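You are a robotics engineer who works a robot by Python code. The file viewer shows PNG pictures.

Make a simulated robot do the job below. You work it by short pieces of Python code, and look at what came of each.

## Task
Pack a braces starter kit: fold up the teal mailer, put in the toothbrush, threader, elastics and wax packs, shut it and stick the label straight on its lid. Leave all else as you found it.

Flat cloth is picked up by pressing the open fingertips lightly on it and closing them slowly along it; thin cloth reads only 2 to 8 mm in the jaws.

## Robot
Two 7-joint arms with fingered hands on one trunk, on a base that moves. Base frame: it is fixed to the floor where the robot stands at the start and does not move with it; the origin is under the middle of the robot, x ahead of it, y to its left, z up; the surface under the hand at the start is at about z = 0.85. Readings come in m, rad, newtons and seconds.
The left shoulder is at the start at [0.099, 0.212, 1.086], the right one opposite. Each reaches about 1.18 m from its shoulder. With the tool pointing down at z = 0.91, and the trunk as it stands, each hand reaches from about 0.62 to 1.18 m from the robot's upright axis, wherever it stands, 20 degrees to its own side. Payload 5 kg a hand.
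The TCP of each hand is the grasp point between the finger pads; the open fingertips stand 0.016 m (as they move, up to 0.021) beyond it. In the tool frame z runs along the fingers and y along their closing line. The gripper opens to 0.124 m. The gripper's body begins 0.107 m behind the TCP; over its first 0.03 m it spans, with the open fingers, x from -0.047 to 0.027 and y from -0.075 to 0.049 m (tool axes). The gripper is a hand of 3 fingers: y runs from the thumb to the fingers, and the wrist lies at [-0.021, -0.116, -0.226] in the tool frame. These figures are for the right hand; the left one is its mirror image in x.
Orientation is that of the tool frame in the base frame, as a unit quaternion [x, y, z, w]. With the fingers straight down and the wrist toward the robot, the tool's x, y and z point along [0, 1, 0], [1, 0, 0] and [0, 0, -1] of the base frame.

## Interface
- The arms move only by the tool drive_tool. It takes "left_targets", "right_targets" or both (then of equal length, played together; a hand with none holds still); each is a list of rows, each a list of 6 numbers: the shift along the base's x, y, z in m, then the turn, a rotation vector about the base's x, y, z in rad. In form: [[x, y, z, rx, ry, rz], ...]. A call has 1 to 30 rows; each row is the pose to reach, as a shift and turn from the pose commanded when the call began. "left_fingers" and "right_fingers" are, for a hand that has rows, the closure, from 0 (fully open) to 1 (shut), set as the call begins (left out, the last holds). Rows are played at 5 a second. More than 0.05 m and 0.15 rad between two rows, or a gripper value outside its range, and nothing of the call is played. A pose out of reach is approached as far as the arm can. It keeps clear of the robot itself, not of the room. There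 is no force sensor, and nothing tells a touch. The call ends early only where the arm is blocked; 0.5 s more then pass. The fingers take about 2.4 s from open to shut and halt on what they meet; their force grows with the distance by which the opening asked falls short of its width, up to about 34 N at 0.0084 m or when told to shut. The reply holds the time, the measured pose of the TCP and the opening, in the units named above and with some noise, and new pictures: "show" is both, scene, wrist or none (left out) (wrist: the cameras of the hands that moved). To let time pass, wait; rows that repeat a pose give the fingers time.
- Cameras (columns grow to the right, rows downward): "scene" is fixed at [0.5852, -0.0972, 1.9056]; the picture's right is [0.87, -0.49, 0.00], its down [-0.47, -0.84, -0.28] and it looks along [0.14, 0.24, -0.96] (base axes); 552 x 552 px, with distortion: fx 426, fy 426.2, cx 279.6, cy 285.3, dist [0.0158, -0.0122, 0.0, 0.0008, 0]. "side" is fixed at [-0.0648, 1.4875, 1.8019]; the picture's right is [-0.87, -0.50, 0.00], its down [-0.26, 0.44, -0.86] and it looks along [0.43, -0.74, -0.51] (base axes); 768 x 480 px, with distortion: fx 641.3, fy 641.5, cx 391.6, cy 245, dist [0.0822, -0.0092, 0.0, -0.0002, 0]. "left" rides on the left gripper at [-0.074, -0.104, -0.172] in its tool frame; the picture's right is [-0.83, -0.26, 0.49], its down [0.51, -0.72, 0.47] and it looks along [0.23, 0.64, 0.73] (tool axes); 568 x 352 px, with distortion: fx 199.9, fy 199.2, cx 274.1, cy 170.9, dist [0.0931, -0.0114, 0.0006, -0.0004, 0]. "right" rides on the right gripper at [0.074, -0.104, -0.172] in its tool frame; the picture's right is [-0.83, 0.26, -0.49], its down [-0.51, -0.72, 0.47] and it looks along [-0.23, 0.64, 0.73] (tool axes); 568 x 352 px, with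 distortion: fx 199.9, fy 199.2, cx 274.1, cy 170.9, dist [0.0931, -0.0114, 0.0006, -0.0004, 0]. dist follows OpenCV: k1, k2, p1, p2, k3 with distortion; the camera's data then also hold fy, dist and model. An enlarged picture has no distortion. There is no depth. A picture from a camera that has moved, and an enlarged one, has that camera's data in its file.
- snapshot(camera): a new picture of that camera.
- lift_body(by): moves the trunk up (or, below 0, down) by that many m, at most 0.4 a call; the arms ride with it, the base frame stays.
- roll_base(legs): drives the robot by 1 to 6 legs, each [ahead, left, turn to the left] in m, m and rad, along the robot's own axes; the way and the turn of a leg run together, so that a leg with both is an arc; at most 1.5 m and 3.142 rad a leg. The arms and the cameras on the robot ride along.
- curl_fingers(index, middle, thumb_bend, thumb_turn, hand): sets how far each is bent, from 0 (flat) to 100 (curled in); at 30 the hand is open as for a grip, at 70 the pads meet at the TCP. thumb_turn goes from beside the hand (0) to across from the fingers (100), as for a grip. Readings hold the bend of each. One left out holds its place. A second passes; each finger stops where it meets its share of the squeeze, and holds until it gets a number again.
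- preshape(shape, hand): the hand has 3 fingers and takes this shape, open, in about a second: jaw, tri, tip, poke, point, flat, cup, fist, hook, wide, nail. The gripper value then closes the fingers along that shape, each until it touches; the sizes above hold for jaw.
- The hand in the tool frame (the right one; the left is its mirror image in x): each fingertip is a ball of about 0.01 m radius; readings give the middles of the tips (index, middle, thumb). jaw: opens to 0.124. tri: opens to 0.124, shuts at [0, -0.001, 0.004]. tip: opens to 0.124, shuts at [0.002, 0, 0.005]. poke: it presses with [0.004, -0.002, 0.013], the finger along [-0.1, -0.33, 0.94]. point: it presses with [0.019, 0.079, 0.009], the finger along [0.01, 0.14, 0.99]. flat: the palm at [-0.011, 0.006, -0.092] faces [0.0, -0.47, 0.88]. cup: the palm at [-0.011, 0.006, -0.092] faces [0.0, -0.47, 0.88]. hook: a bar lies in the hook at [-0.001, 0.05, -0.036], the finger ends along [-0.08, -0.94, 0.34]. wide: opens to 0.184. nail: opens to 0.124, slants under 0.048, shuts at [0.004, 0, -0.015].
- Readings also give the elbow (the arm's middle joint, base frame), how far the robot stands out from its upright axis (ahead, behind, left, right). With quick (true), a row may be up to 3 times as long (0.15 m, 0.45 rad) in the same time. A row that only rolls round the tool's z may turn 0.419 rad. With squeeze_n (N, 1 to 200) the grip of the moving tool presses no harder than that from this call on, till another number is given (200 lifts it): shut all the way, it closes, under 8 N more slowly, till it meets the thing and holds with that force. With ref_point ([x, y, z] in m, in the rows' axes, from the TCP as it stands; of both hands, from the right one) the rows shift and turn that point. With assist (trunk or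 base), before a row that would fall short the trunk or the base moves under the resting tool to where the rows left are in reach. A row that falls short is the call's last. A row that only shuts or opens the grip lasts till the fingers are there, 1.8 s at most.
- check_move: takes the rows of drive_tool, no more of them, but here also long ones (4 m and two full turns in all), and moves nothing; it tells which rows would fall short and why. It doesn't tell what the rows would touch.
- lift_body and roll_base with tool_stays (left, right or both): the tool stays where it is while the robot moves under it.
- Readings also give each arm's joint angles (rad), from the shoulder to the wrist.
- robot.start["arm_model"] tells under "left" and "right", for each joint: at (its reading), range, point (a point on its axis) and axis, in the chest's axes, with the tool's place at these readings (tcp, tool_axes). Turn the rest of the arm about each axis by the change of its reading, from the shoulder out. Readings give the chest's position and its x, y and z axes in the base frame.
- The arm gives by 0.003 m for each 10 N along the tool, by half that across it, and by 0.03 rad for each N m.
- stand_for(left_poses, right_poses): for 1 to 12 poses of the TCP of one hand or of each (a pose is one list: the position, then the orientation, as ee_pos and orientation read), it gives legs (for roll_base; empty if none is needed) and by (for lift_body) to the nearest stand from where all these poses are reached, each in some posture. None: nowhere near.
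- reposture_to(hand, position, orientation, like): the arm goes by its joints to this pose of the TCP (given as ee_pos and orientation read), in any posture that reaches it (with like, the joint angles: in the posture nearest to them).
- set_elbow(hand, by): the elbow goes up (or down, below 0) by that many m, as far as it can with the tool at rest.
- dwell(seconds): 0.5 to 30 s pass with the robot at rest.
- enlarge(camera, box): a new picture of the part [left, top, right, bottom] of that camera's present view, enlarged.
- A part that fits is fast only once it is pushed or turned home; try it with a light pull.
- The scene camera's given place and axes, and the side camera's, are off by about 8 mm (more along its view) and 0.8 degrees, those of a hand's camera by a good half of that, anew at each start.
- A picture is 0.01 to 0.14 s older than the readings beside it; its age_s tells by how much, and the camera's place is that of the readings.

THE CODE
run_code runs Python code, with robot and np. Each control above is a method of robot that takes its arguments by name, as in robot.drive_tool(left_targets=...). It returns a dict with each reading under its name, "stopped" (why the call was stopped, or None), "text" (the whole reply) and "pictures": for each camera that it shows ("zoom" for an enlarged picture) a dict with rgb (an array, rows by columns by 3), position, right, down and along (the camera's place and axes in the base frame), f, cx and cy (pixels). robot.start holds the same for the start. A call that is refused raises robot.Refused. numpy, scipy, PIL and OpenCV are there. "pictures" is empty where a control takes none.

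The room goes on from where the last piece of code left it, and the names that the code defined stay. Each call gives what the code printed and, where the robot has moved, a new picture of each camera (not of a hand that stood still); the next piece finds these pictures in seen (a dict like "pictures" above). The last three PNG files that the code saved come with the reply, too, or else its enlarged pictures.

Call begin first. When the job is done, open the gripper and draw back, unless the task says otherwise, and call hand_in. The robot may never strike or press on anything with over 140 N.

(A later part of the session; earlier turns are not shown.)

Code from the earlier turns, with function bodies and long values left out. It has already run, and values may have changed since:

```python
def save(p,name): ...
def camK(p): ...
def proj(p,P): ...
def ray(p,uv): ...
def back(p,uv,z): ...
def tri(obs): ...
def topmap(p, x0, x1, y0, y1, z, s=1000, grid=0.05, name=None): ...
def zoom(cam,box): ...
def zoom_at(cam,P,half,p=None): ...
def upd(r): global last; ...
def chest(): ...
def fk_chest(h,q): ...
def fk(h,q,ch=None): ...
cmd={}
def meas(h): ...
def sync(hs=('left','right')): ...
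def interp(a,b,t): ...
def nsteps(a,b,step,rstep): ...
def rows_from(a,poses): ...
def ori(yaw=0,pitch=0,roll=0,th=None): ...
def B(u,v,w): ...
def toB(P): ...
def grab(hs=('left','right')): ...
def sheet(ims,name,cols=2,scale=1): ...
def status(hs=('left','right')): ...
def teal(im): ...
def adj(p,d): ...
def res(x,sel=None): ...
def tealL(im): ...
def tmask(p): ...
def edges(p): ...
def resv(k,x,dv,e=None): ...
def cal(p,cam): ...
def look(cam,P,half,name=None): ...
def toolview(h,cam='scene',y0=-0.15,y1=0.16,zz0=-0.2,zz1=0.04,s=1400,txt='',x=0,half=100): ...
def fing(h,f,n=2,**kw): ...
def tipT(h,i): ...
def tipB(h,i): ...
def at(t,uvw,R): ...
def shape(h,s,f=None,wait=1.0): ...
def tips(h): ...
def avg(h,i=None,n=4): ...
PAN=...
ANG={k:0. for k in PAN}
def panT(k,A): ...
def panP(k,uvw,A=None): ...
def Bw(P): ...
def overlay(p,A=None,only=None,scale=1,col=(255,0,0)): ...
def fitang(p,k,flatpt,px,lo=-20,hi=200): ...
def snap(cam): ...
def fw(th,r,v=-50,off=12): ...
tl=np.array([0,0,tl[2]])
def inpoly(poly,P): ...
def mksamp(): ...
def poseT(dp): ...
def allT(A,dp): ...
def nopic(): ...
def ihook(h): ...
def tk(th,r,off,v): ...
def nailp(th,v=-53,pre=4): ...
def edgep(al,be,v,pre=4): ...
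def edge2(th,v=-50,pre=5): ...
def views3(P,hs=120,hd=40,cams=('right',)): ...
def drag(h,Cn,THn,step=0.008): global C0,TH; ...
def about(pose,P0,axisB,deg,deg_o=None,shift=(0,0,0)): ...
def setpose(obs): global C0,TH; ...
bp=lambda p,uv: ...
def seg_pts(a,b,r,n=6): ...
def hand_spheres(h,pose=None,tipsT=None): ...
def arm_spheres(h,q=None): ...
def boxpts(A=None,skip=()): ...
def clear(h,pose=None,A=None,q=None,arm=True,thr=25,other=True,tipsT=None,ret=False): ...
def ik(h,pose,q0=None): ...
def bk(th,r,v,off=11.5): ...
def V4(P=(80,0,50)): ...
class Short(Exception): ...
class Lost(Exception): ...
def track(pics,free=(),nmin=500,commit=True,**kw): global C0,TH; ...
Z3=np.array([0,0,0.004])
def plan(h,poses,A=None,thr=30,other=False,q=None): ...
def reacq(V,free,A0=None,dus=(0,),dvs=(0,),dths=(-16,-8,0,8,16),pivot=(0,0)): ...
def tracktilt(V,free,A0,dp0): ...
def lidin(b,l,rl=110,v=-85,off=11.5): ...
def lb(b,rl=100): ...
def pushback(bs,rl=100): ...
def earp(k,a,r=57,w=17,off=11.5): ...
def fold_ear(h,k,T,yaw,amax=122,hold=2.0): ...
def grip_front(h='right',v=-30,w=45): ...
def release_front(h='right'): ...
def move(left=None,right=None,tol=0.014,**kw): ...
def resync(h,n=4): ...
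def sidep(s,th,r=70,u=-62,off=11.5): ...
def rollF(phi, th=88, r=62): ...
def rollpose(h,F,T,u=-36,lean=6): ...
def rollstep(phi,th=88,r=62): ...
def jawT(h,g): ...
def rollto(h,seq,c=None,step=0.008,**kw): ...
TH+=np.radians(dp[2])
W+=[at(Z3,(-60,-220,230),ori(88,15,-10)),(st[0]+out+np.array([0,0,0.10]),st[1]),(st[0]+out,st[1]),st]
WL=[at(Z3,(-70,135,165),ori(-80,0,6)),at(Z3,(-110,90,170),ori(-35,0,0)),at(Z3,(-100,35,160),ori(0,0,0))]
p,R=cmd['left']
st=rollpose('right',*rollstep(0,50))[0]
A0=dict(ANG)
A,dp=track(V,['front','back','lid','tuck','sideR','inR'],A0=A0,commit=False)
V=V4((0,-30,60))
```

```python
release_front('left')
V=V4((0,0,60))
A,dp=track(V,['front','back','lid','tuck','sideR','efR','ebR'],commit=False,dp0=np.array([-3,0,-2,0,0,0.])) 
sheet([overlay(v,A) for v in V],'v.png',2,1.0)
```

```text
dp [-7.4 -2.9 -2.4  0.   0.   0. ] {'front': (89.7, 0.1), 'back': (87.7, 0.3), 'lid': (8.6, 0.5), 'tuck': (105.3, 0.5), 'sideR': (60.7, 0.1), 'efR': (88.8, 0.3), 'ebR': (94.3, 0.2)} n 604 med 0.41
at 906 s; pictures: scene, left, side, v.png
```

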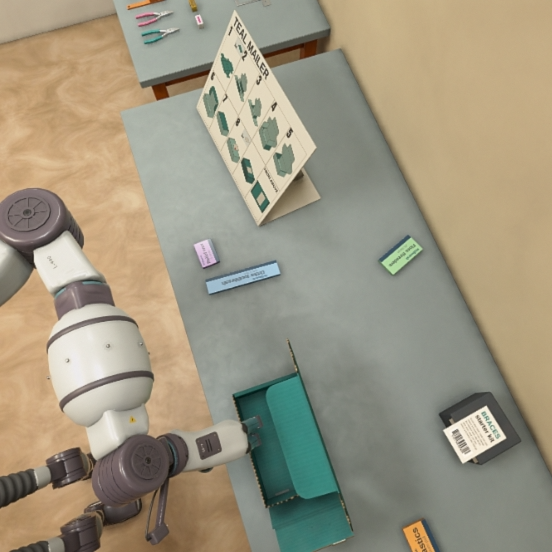

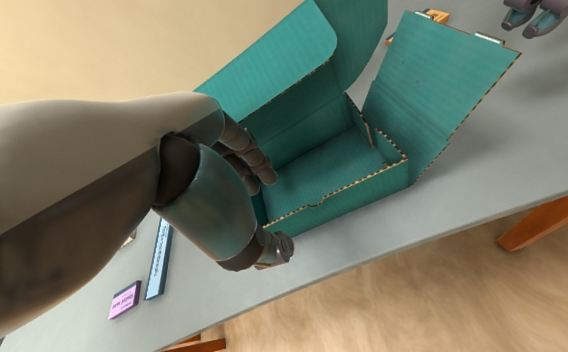

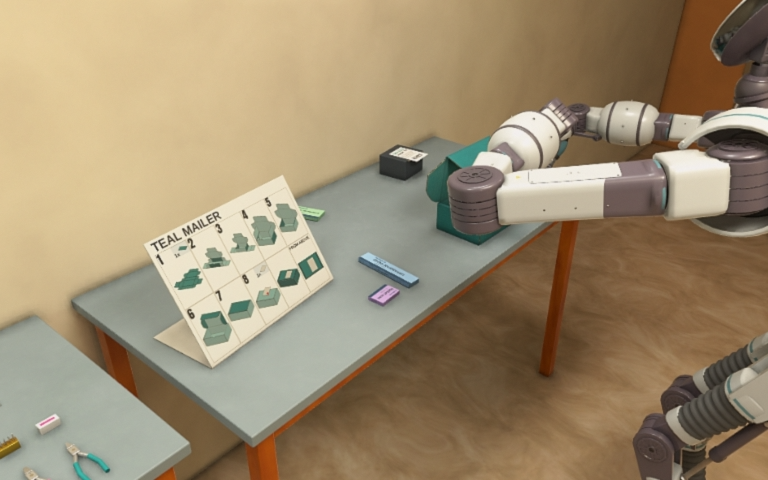

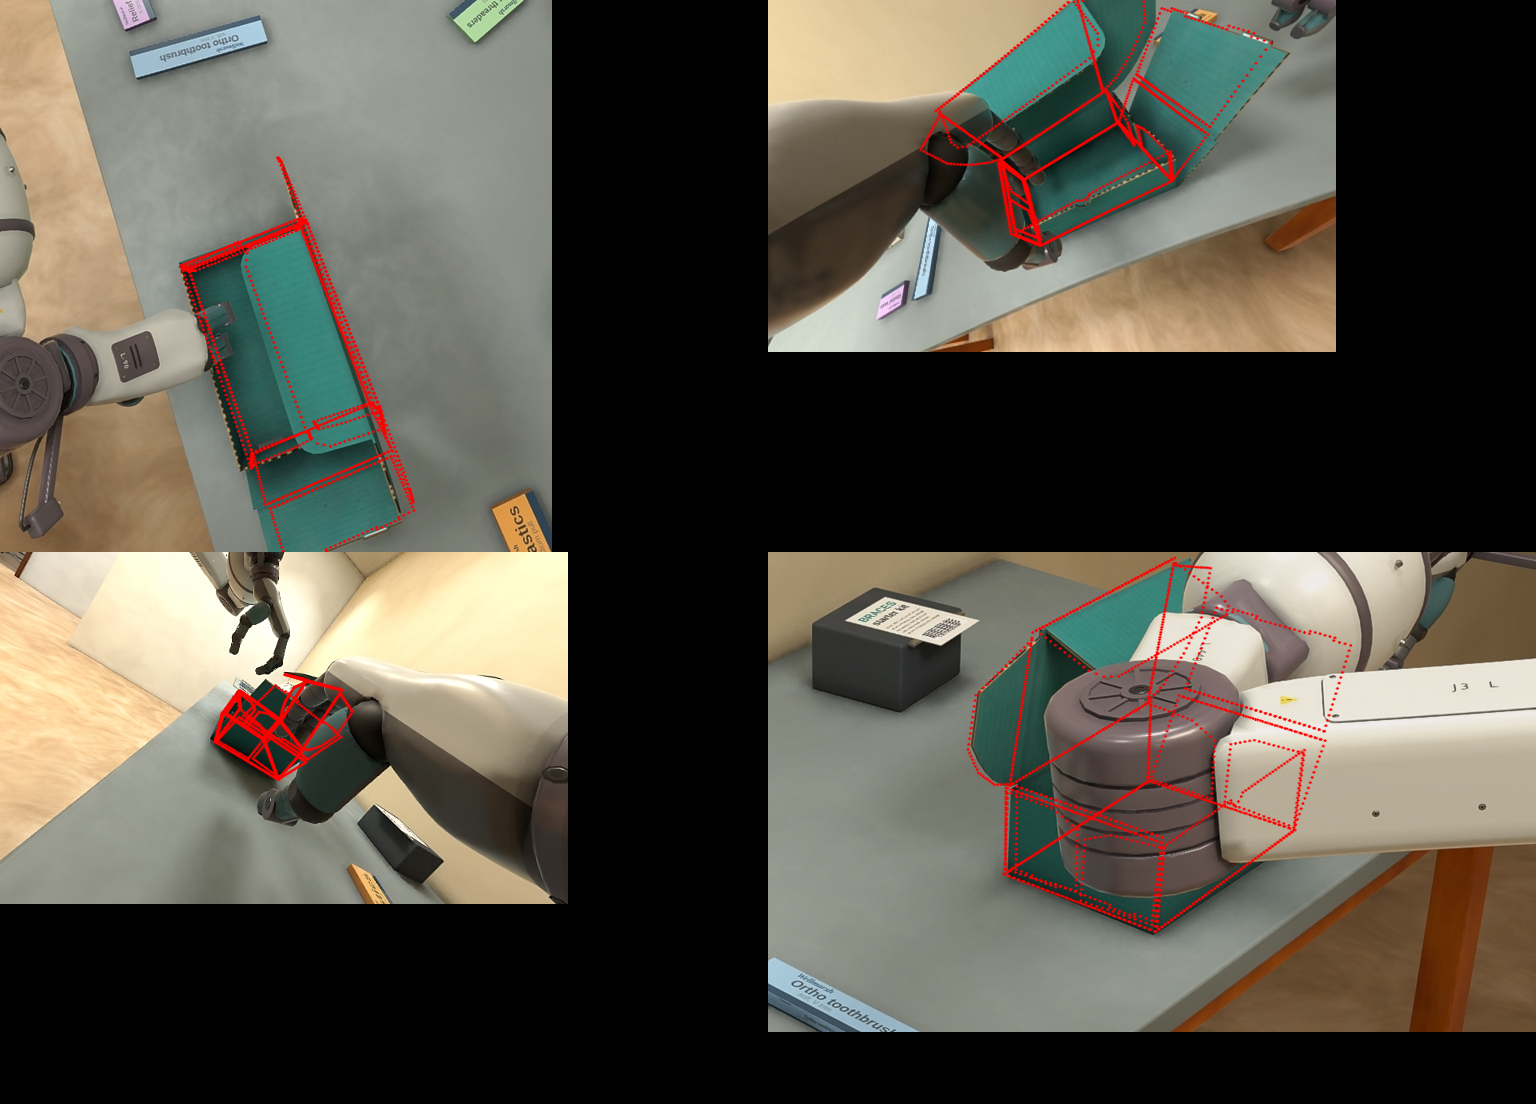

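```python
C0=B(dp[0],dp[1],0); TH+=np.radians(dp[2]); ANG.update(A)
A,dp=track(V,['front','back','lid','tuck','sideR','efR','ebR'])
print(C0,np.degrees(TH))
states=[dict(ANG,sideR=88,topR=a/2,inR=a/2) for a in (45,70,90,110)]
for yaw in (-80,-65,-50):
  for pitch in (-5,0,5):
    for v in (30,38,46):
        Rl=ori(yaw,pitch,14); ps=at(Z3,(-27,v,13),Rl)
        o={}
        for S in states:
            for d,a,b in clear('left',ps,S,arm=False,thr=25,other=False,tipsT=jawT('left',39),ret=True):
                if b in('base','table'): continue
                o[b]=min(o.get(b,99),d)
        print(yaw,pitch,v,o)
nopic()
```

```text
dp [ 0. -0. -0.  0.  0.  0.] {'front': (89.7, 0.1), 'back': (87.6, 0.3), 'lid': (8.6, 0.5), 'tuck': (105.3, 0.5), 'sideR': (60.7, 0.1), 'efR': (88.8, 0.3), 'ebR': (94.4, 0.2)} n 601 med 0.4
[ 0.5719 -0.1566  0.851 ] -11.130498237583197
-80 -5 30 {'front': 14, 'tuck': 17, 'inR': 2}
-80 -5 38 {'front': 14, 'tuck': 17, 'inR': 8}
-80 -5 46 {'front': 14, 'tuck': 19, 'inR': 16}
-80 0 30 {'front': 13, 'tuck': 22, 'inR': 11}
-80 0 38 {'front': 13, 'tuck': 25, 'inR': 17}
-80 0 46 {'front': 13, 'inR': 25}
-80 5 30 {'front': 12, 'inR': 18}
-80 5 38 {'front': 12}
-80 5 46 {'front': 12, 'inL': 22, 'topL': 25}
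-65 -5 30 {'front': 10, 'inR': -1}
-65 -5 38 {'front': 10, 'inR': 4}
-65 -5 46 {'front': 10, 'inR': 11}
-65 0 30 {'front': 7, 'inR': 6}
-65 0 38 {'front': 7, 'inR': 13}
-65 0 46 {'front': 7, 'inR': 20}
-65 5 30 {'front': 5, 'inR': 13}
-65 5 38 {'front': 5, 'inR': 21}
-65 5 46 {'front': 5}
-50 -5 30 {'front': 8, 'inR': 0}
-50 -5 38 {'front': 8, 'inR': 4}
-50 -5 46 {'front': 8, 'inR': 11}
-50 0 30 {'front': 4, 'inR': 5}
-50 0 38 {'front': 4, 'inR': 11}
-50 0 46 {'front': 4, 'inR': 18}
-50 5 30 {'front': 0, 'inR': 11}
-50 5 38 {'front': 0, 'inR': 18}
-50 5 46 {'front': 0, 'inR': 25}
at 906 s; pictures: n.png
```

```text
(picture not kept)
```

```python
print(tl)
RL=ori(-80,0,14); zt=RL.as_matrix()[:,2]
holdL=at(tl,(-27,42,8.5),RL)
WL=[at(Z3,(-100,50,175),ori(-35,0,6)),(holdL[0]-0.16*zt,RL),(holdL[0]-0.09*zt,RL),(holdL[0]-0.015*zt,RL)]
fing('left',0.85,6)
plan('left',WL,thr=20,other=True)
move(left=WL,step=0.02,rstep=0.12,quiet=True)
move(left=holdL,step=0.004,hold=2,quiet=True)
print([np.round(tipB('left',i),1) for i in range(3)], np.round(toB(meas('left')[0])-toB(cmd['left'][0]),1))
V=V4((0,0,60))
A,dp=track(V,['front','back','lid','tuck','sideR'],nmin=400)
sheet([overlay(v,A) for v in V],'v.png',2,1.0)
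```

```text
[0.     0.     0.0044]
0 [ 1.82  0.78 -1.45  2.16  0.97 -1.23  0.77] 0.0 left clear: 
1 [ 1.75  0.77 -1.38  1.97  1.38 -0.98 -0.31] 0.0 left clear: 
2 [ 1.67  0.76 -1.42  1.9   1.33 -0.9  -0.36] 0.0 left clear: thumb-front:16 index-front:17
3 [ 1.6   0.73 -1.45  1.8   1.29 -0.82 -0.44] 0.0 left clear: index-base:8 thumb-base:8 index-table:10 thumb-table:10 thumb-front:11 middle-base:14 middle-table:16 index-front:19
[array([-32.7,  21.4,  13.9]), array([-10.8,  24.2,  19.2]), array([-32.6,  58.8,  15.8])] [-1.7 -2.8  7. ]
dp [ 0.6  0.7 -0.4  0.   0.   0. ] {'front': (89.6, 0.1), 'back': (89.4, 0.3), 'lid': (6.5, 0.6), 'tuck': (105.5, 0.3), 'sideR': (60.9, 0.1)} n 584 med 0.49
at 915 s; pictures: scene, left, side, v.png
```

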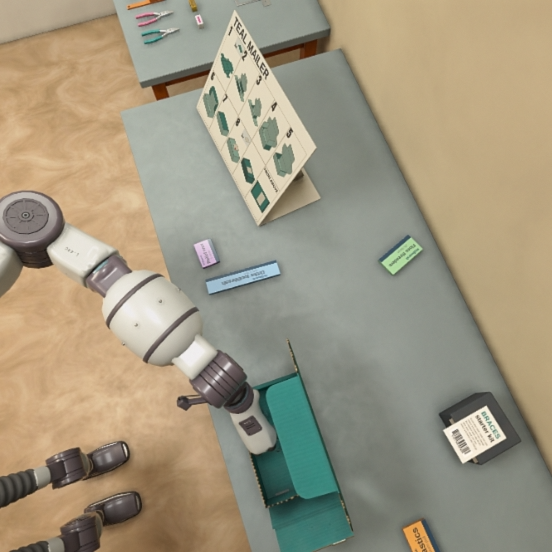

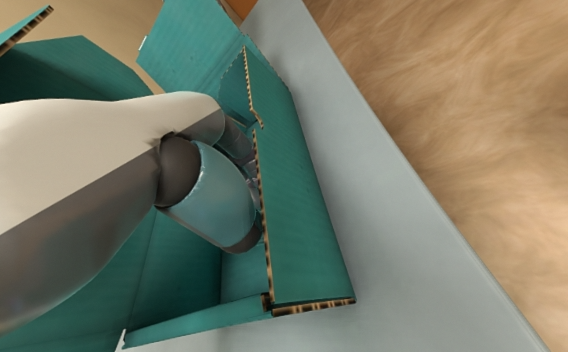

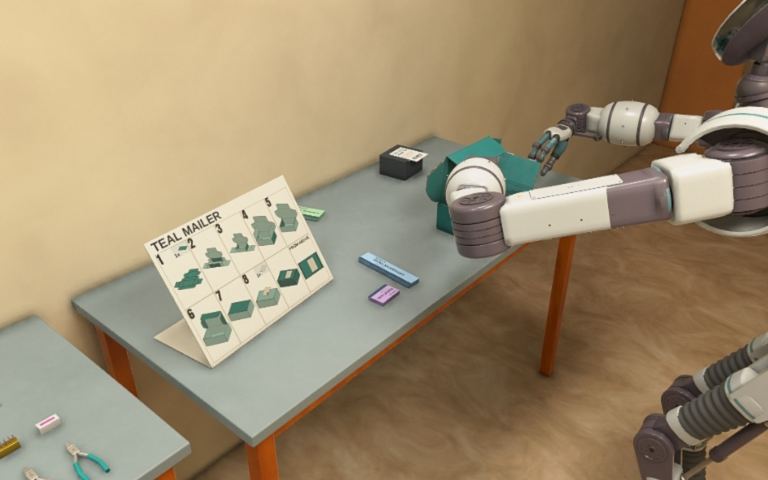

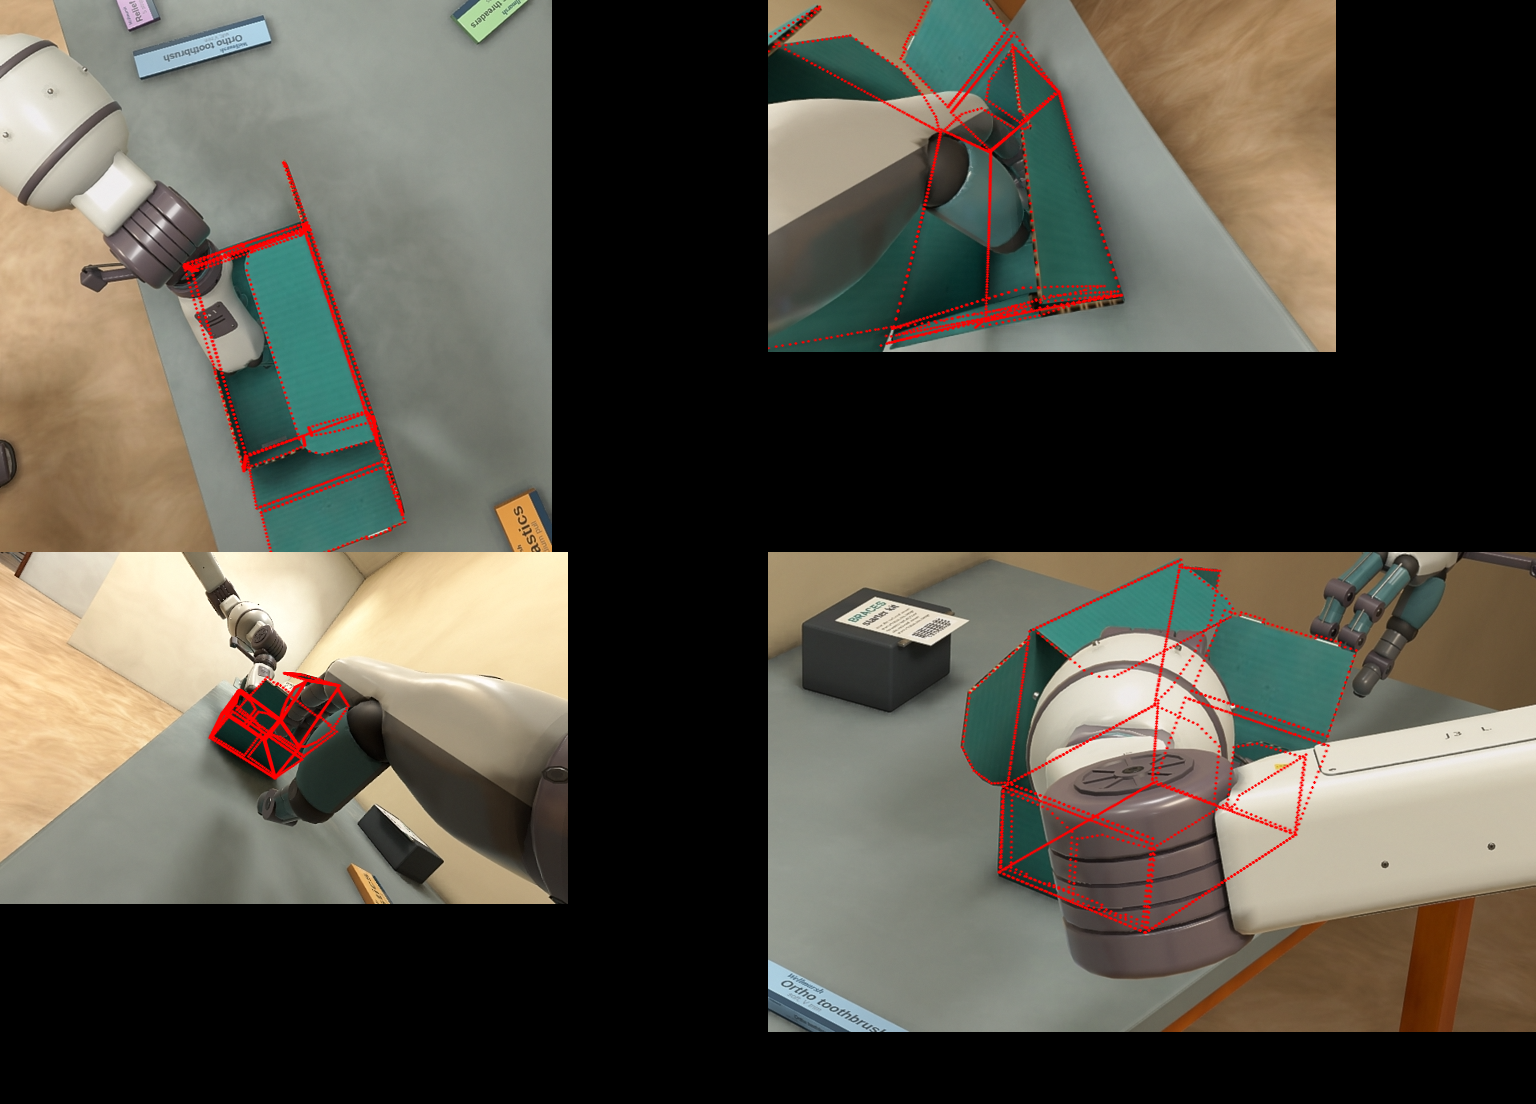

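```python
st=rollpose('right',*rollstep(0,50))[0]
move(right=st,step=0.012,quiet=True)
rollto('right',[(0,60),(0,70),(0,78),(0,84)],c=-1)
V=V4((0,-60,60))
A0=dict(ANG); A0.update(sideR=82)
A,dp=track(V,['front','back','lid','tuck','sideR','inR'],A0=A0,commit=False) 
sheet([overlay(v,A) for v in V],'v.png',2,1.0)
```

```text
(0, 84) aim [[-28.0, 155.0], [-94.0, 99.0]] is [[-29, 155], [-30, 157], [-97, 101]] err [ 1.1 -2.4  1.1]
dp [ 1.2 -1.   0.9  0.   0.   0. ] {'front': (90.0, 0.2), 'back': (89.8, 0.5), 'lid': (5.7, 0.9), 'tuck': (105.1, 0.4), 'sideR': (85.2, 0.4), 'inR': (0.3, 0.8)} n 327 med 0.3
at 920 s; pictures: scene, right, side, v.png
```

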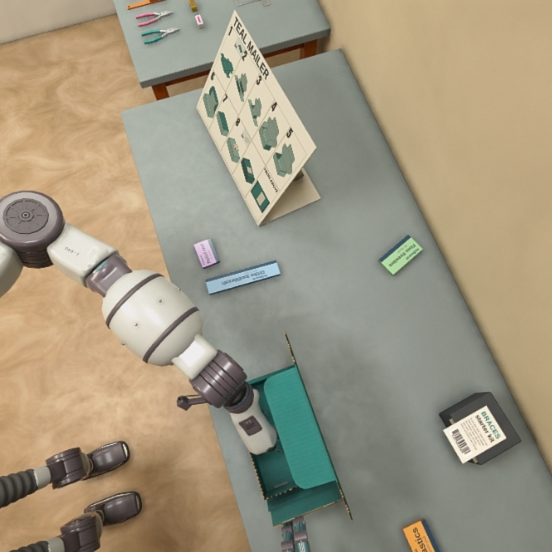

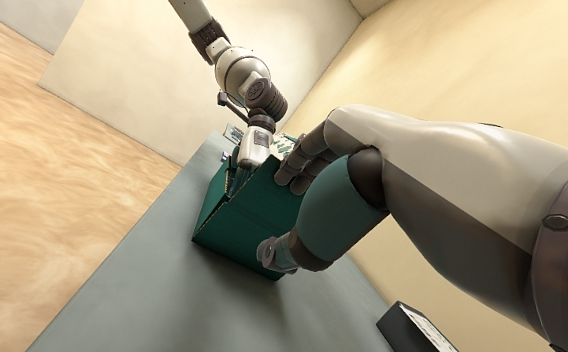

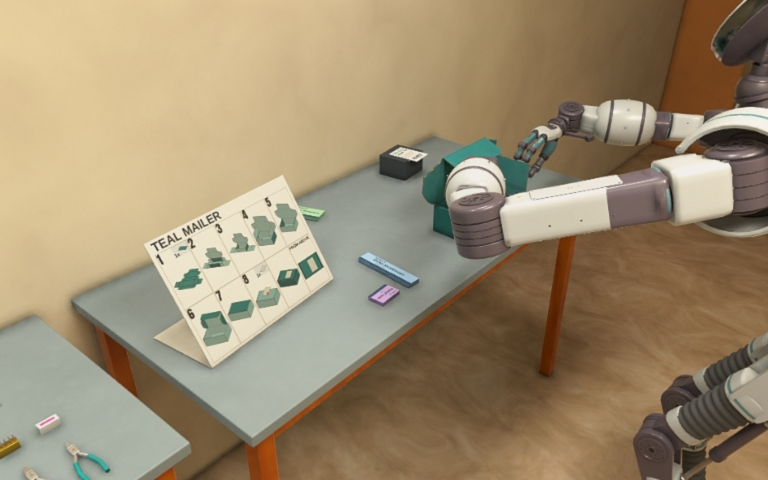

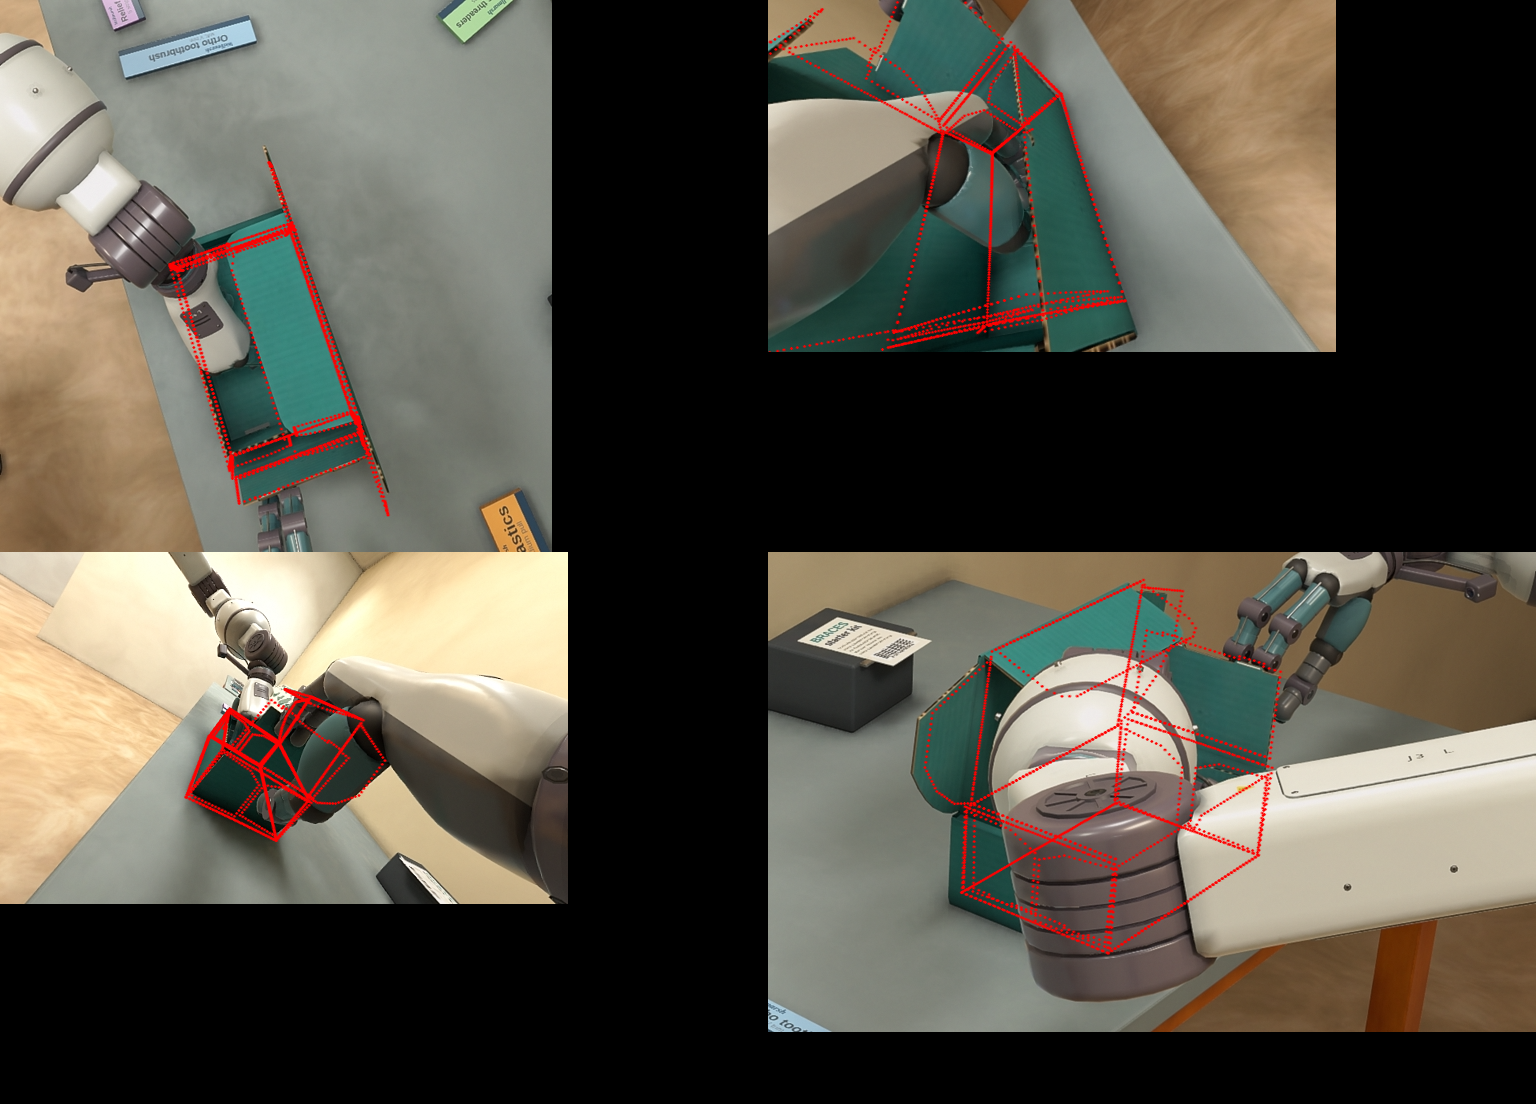

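```python
A0=dict(ANG); A0.update(sideR=76)
A,dp=track(V,['front','back','lid','tuck','sideR','inR','dustR'],A0=A0,commit=False,dp0=np.array([0,20,0,0,0,0.])) 
a=look('scene',B(70,-135,130),45); b=look('left',B(70,-130,120),50); c=look('side',B(70,-130,150),30); d=look('right',B(70,-130,120),60)
sheet([a,b,c,d],'v.png',2,1.0)
print(PAN['inR'][3],PAN['sideR'][3],PAN['dustR'][3])
```

```text
dp [ 1.6 16.   0.7  0.   0.   0. ] {'front': (89.6, 0.1), 'back': (89.5, 0.5), 'lid': (6.1, 0.8), 'tuck': (105.1, 0.3), 'sideR': (72.8, 0.4), 'inR': (14.1, 0.8), 'dustR': (-2.5, 0.4)} n 561 med 0.35
[(-73.4, -211.5), (-70.2, -292), (-53, -292), (-53, -294.6), (-28, -294.6), (-28, -292), (28, -292), (28, -294.6), (53, -294.6), (53, -292), (70.2, -292), (73.4, -211.5)] [(-77.4, -118.3), (-77.4, -203.5), (77.4, -203.5), (77.4, -118.3)] [(163, -110.3), (172, -135), (195, -163), (225.7, -184), (276.3, -183), (301.6, -110.3)]
at 920 s; pictures: v.png
```

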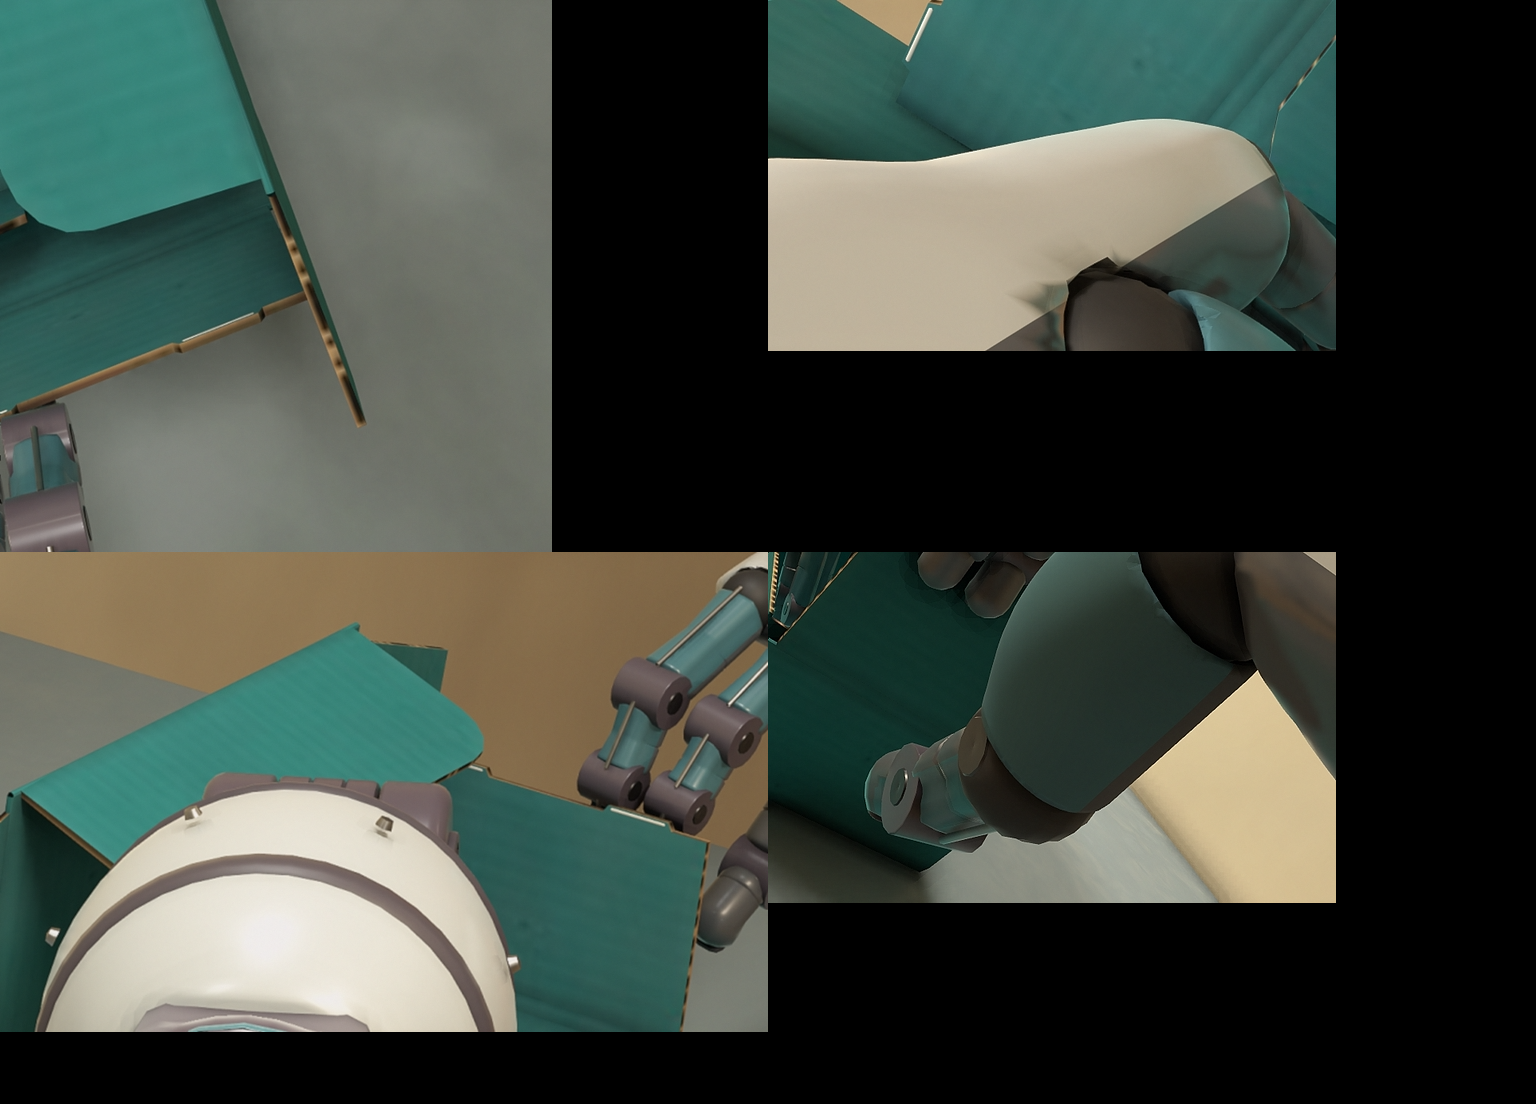

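```python
C0=B(dp[0],dp[1],0); TH+=np.radians(dp[2]); ANG.update(A)
RL=ori(-80,0,14); holdL=at(tl,(-27,44,8.5),RL)
move(left=holdL,step=0.004,hold=1,quiet=True)
print([np.round(tipB('left',i),1) for i in range(3)], np.round(toB(meas('left')[0])-toB(cmd['left'][0]),1))
V=V4((0,-60,60))
A,dp=track(V,['front','back','lid','tuck','sideR','inR','dustR'],nmin=400) 
rollto('right',[(5,84),(10,88)],c=-1,step=0.005)
V=V4((0,-60,60))
A0=dict(ANG); A0.update(sideR=80,inR=10,topR=10)
A,dp=track(V,['front','back','lid','tuck','sideR','inR','dustR'],A0=A0,commit=False) 
sheet([overlay(v,A) for v in V],'v.png',2,1.0)
```

```text
[array([-32.6,  25.4,  13.8]), array([-7.5, 26.6, 18.7]), array([-31.5,  61.1,  15.8])] [-0.4 -2.5  6.9]
dp [-1.6 10.7  0.3  0.   0.   0. ] {'front': (90.7, 0.2), 'back': (89.5, 0.6), 'lid': (6.1, 0.9), 'tuck': (105.2, 0.4), 'sideR': (73.8, 0.5), 'inR': (4.9, 1.0), 'dustR': (25.8, 3.7)} n 360 med 0.45
Traceback (most recent call last):
  File "code105", line 7, in <module>
    A,dp=track(V,['front','back','lid','tuck','sideR','inR','dustR'],nmin=400)
         ~~~~~^^^^^^^^^^^^^^^^^^^^^^^^^^^^^^^^^^^^^^^^^^^^^^^^^^^^^^^^^^^^^^^^
  File "code52", line 10, in track
    if n<nmin or med>0.8: raise Lost(s)
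                          ^^^^^^^^^^^^^
Lost: dp [-1.6 10.7  0.3  0.   0.   0. ] {'front': (90.7, 0.2), 'back': (89.5, 0.6), 'lid': (6.1, 0.9), 'tuck': (105.2, 0.4), 'sideR': (73.8, 0.5), 'inR': (4.9, 1.0), 'dustR': (25.8, 3.7)} n 360 med 0.45
at 922 s; pictures: scene, left, side, 1351_zoom.png, 1355_zoom.png
```

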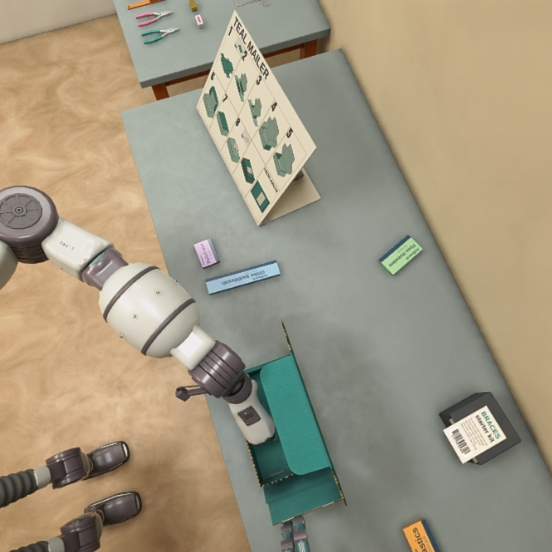

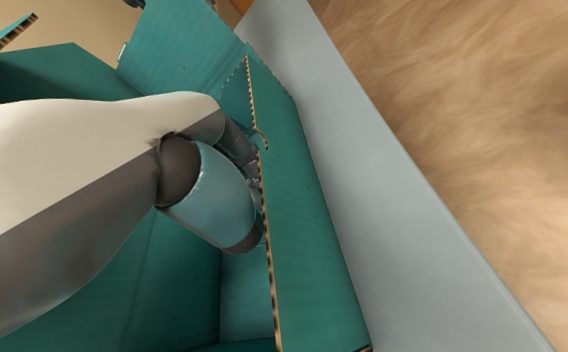

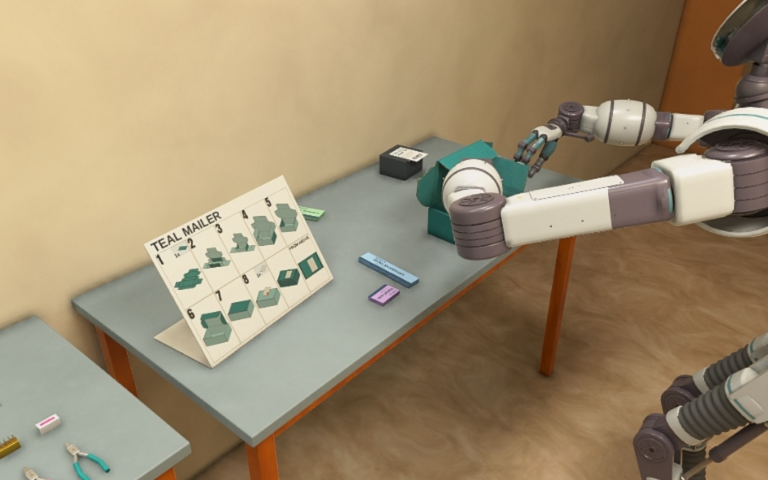

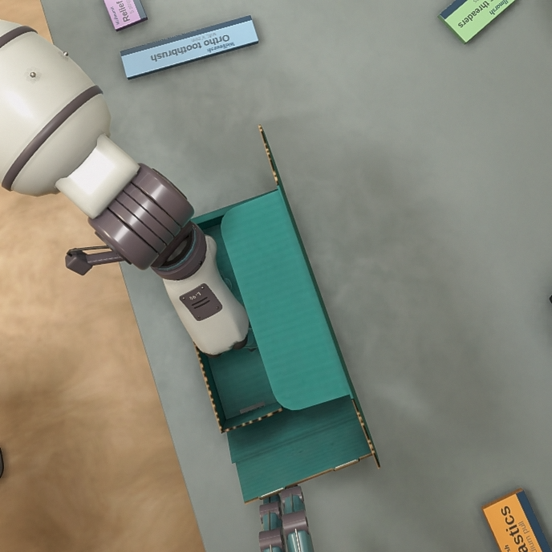

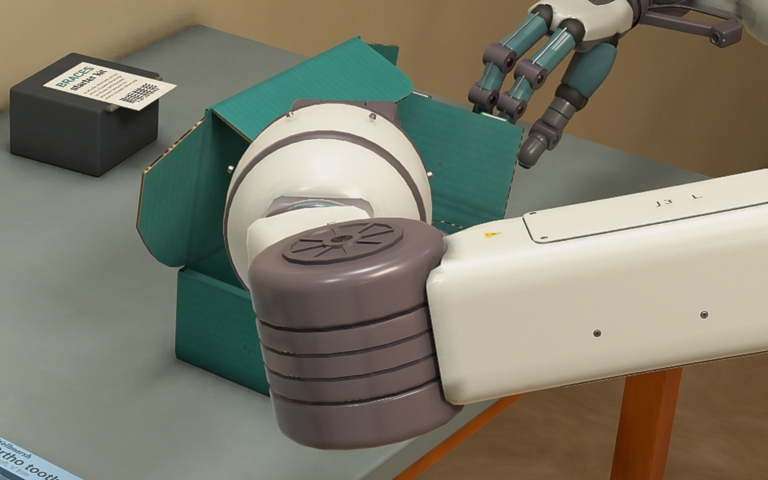

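```python
res=[]
for dv in (15,22,28):
    for sr in (62,68):
        A0=dict(ANG); A0.update(sideR=sr,inR=8,topR=0,dustR=0)
        A,dp=track(V,['front','back','lid','tuck','sideR','inR'],A0=A0,commit=False,dp0=np.array([0,dv,1,0,0,0.])) 
a=look('scene',B(0,-130,100),50); b=look('left',B(-20,-120,90),80); c=look('side',B(30,-130,130),35); d=look('right',B(-40,-110,70),80)
sheet([a,b,c,d],'v.png',2,1.0)
```

```text
dp [-0.7 27.6 -0.1  0.   0.   0. ] {'front': (89.9, 0.2), 'back': (89.9, 0.3), 'lid': (5.6, 0.6), 'tuck': (104.0, 0.4), 'sideR': (60.4, 0.2), 'inR': (19.3, 0.5)} n 557 med 0.5
dp [ 0.9 24.9 -0.5  0.   0.   0. ] {'front': (88.5, 0.2), 'back': (89.9, 0.4), 'lid': (6.0, 0.7), 'tuck': (104.9, 0.3), 'sideR': (59.8, 0.2), 'inR': (22.5, 0.4)} n 561 med 0.47
dp [-0.7 27.5 -0.1  0.   0.   0. ] {'front': (89.9, 0.2), 'back': (89.8, 0.3), 'lid': (5.6, 0.6), 'tuck': (104.0, 0.4), 'sideR': (60.4, 0.2), 'inR': (19.4, 0.5)} n 558 med 0.49
dp [-0.7 27.5 -0.1  0.   0.   0. ] {'front': (89.9, 0.2), 'back': (89.8, 0.3), 'lid': (5.7, 0.6), 'tuck': (104.0, 0.4), 'sideR': (60.4, 0.2), 'inR': (19.4, 0.5)} n 558 med 0.49
dp [-0.6 27.5 -0.1  0.   0.   0. ] {'front': (89.9, 0.2), 'back': (89.8, 0.3), 'lid': (5.6, 0.6), 'tuck': (104.0, 0.4), 'sideR': (60.4, 0.2), 'inR': (19.4, 0.5)} n 557 med 0.49
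dp [-0.7 27.5 -0.1  0.   0.   0. ] {'front': (89.9, 0.2), 'back': (89.8, 0.3), 'lid': (5.7, 0.6), 'tuck': (104.0, 0.4), 'sideR': (60.4, 0.2), 'inR': (19.4, 0.5)} n 558 med 0.49
at 922 s; pictures: v.png
```

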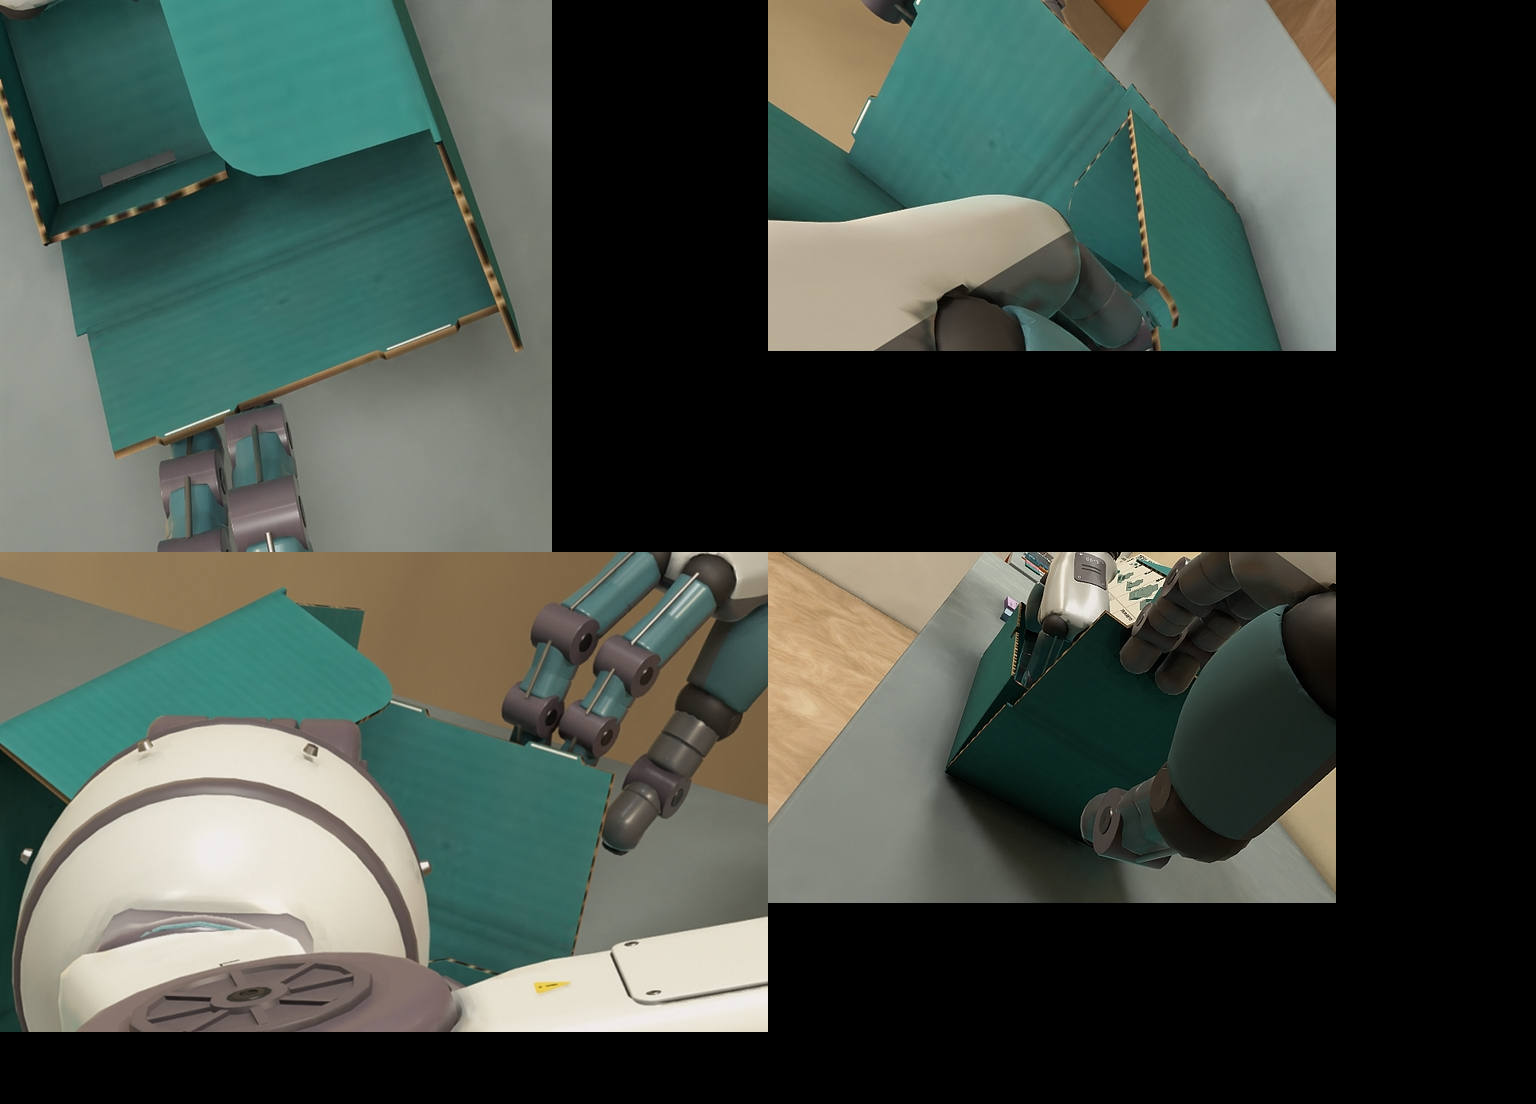

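```python
C0=B(dp[0],dp[1],0); TH+=np.radians(dp[2]); ANG.update(A)
st=rollpose('right',*rollstep(0,50))[0]
move(right=st,step=0.008,hold=2,quiet=True)
V=V4((0,-60,60))
A,dp=track(V,['front','back','lid','tuck','sideR','inR'],commit=False) 
Rp=ori(45,35,0)
mid=np.array([-0.016,0.01,0.005])
Wp=[at(mid,(-40,-230,215),ori(70,35,0)),at(mid,(20,-140,205),Rp),at(mid,(45,-137,203),Rp)]
for w in Wp: 
    q,e,er=ik('right',w); print(np.round(q,2),e); clear('right',w,A,q=q,thr=30,tipsT=jawT('right',21))
a=look('scene',B(0,-130,100),50); b=look('left',B(-20,-120,90),80)
sheet([a,b],'v.png',2,1.0)
```

```text
dp [ 1.2 -2.  -0.4  0.   0.   0. ] {'front': (89.3, 0.1), 'back': (90.5, 0.4), 'lid': (5.1, 0.6), 'tuck': (105.1, 0.3), 'sideR': (53.7, 0.2), 'inR': (19.3, 0.5)} n 591 med 0.5
[ 1.28  1.16 -0.92  1.85  2.32 -0.72 -1.08] 0.0032135817308136068
right clear: 
[ 0.89  0.63 -0.34  2.    1.06 -0.9  -0.16] 0.00775045525077549
right clear: index-tuck:8 middle-tuck:25 thumb-tuck:28
[ 0.95  0.63 -0.4   1.94  1.08 -0.87 -0.17] 0.007827171483873673
right clear: index-tuck:8 middle-dustR:10 middle-lid:23 middle-tuck:26 thumb-tuck:26 index-dustR:28 index-lid:29
at 924 s; pictures: scene, right, side, v.png
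```

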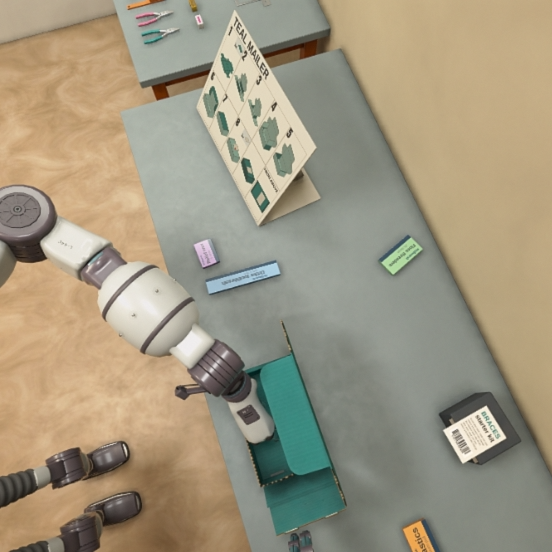

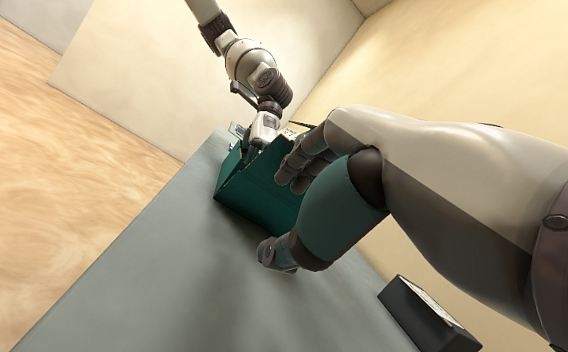

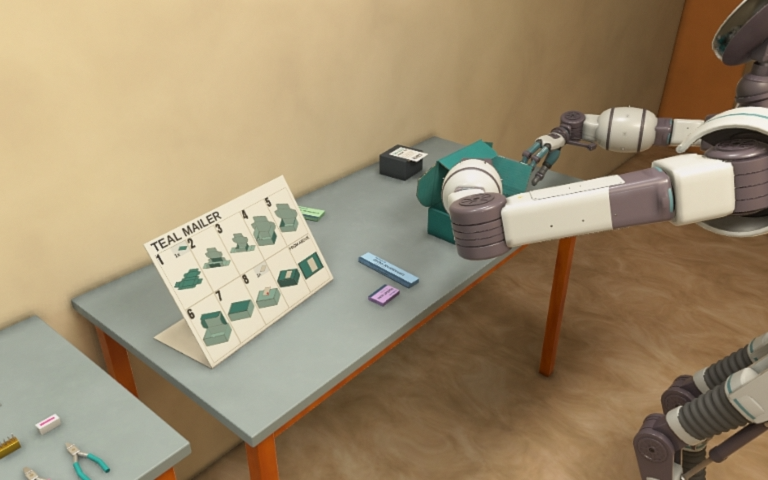

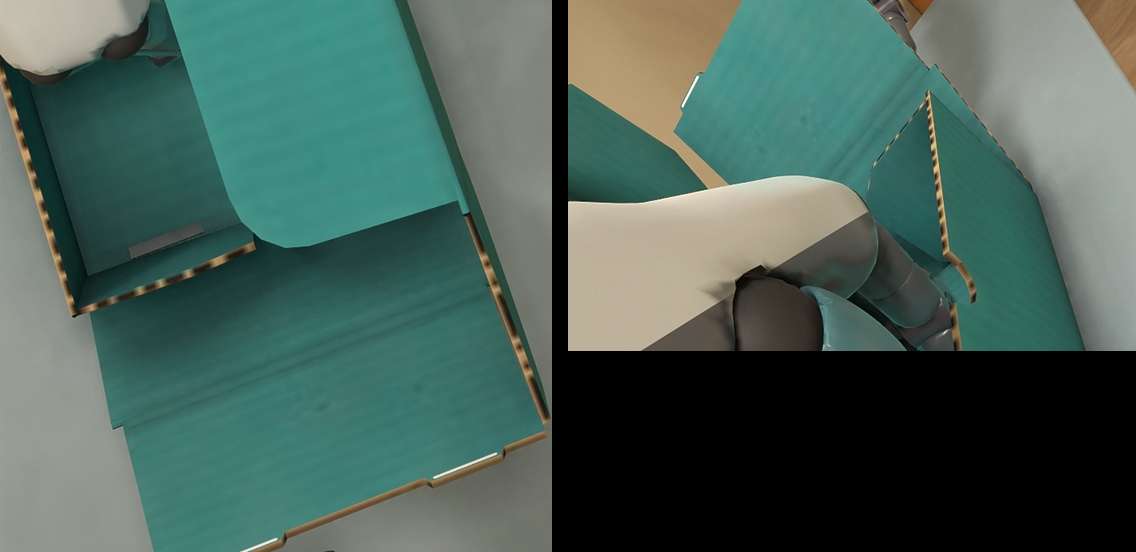

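```python
C0=B(dp[0],dp[1],0); TH+=np.radians(dp[2]); ANG.update(A)
p,R=cmd['left']; RL=ori(-80,0,14); holdL=at(tl,(-27,42,8.0),RL)
move(left=[(p+[0,0,0.014],R),(holdL[0]+[0,0,0.014],RL)],step=0.007,quiet=True)
move(left=holdL,step=0.004,hold=1,quiet=True)
print([np.round(tipB('left',i),1) for i in range(3)], np.round(toB(meas('left')[0])-toB(cmd['left'][0]),1))
p,R=cmd['right']
Rp=ori(45,35,0)
Wp=[(p+(B(0,-25,110)-B(0,0,0)),R),at(mid,(-30,-215,235),ori(70,35,0)),at(mid,(20,-143,208),Rp),at(mid,(48,-140,205),Rp)]
move(right=Wp[0],rf=1.0,step=0.02,hold=3,quiet=True)
move(right=Wp[1:],step=0.02,quiet=True)
move(right=at(mid,(78,-140,207),Rp),step=0.005,hold=2,quiet=True)
V=V4((30,-40,100))
A0=dict(ANG,lid=-5)
A,dp=track(V,['front','back','lid','tuck','sideR','inR','dustR'],A0=A0,commit=False) 
sheet([overlay(v,A) for v in V],'v.png',2,1.0)
```

```text
[array([-32. ,  21.3,  13.7]), array([-7.6, 24.1, 19. ]), array([-31.6,  58.5,  15.8])] [-0.6 -3.   7.5]
dp [ 1.7 -5.3  0.5  0.   0.   0. ] {'front': (89.4, 0.1), 'back': (86.2, 0.2), 'lid': (2.6, 0.3), 'tuck': (105.2, 0.1), 'sideR': (60.4, 0.2), 'inR': (4.8, 0.4), 'dustR': (-3.3, 0.3)} n 908 med 0.48
at 934 s; pictures: scene, right, left, side, v.png
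```

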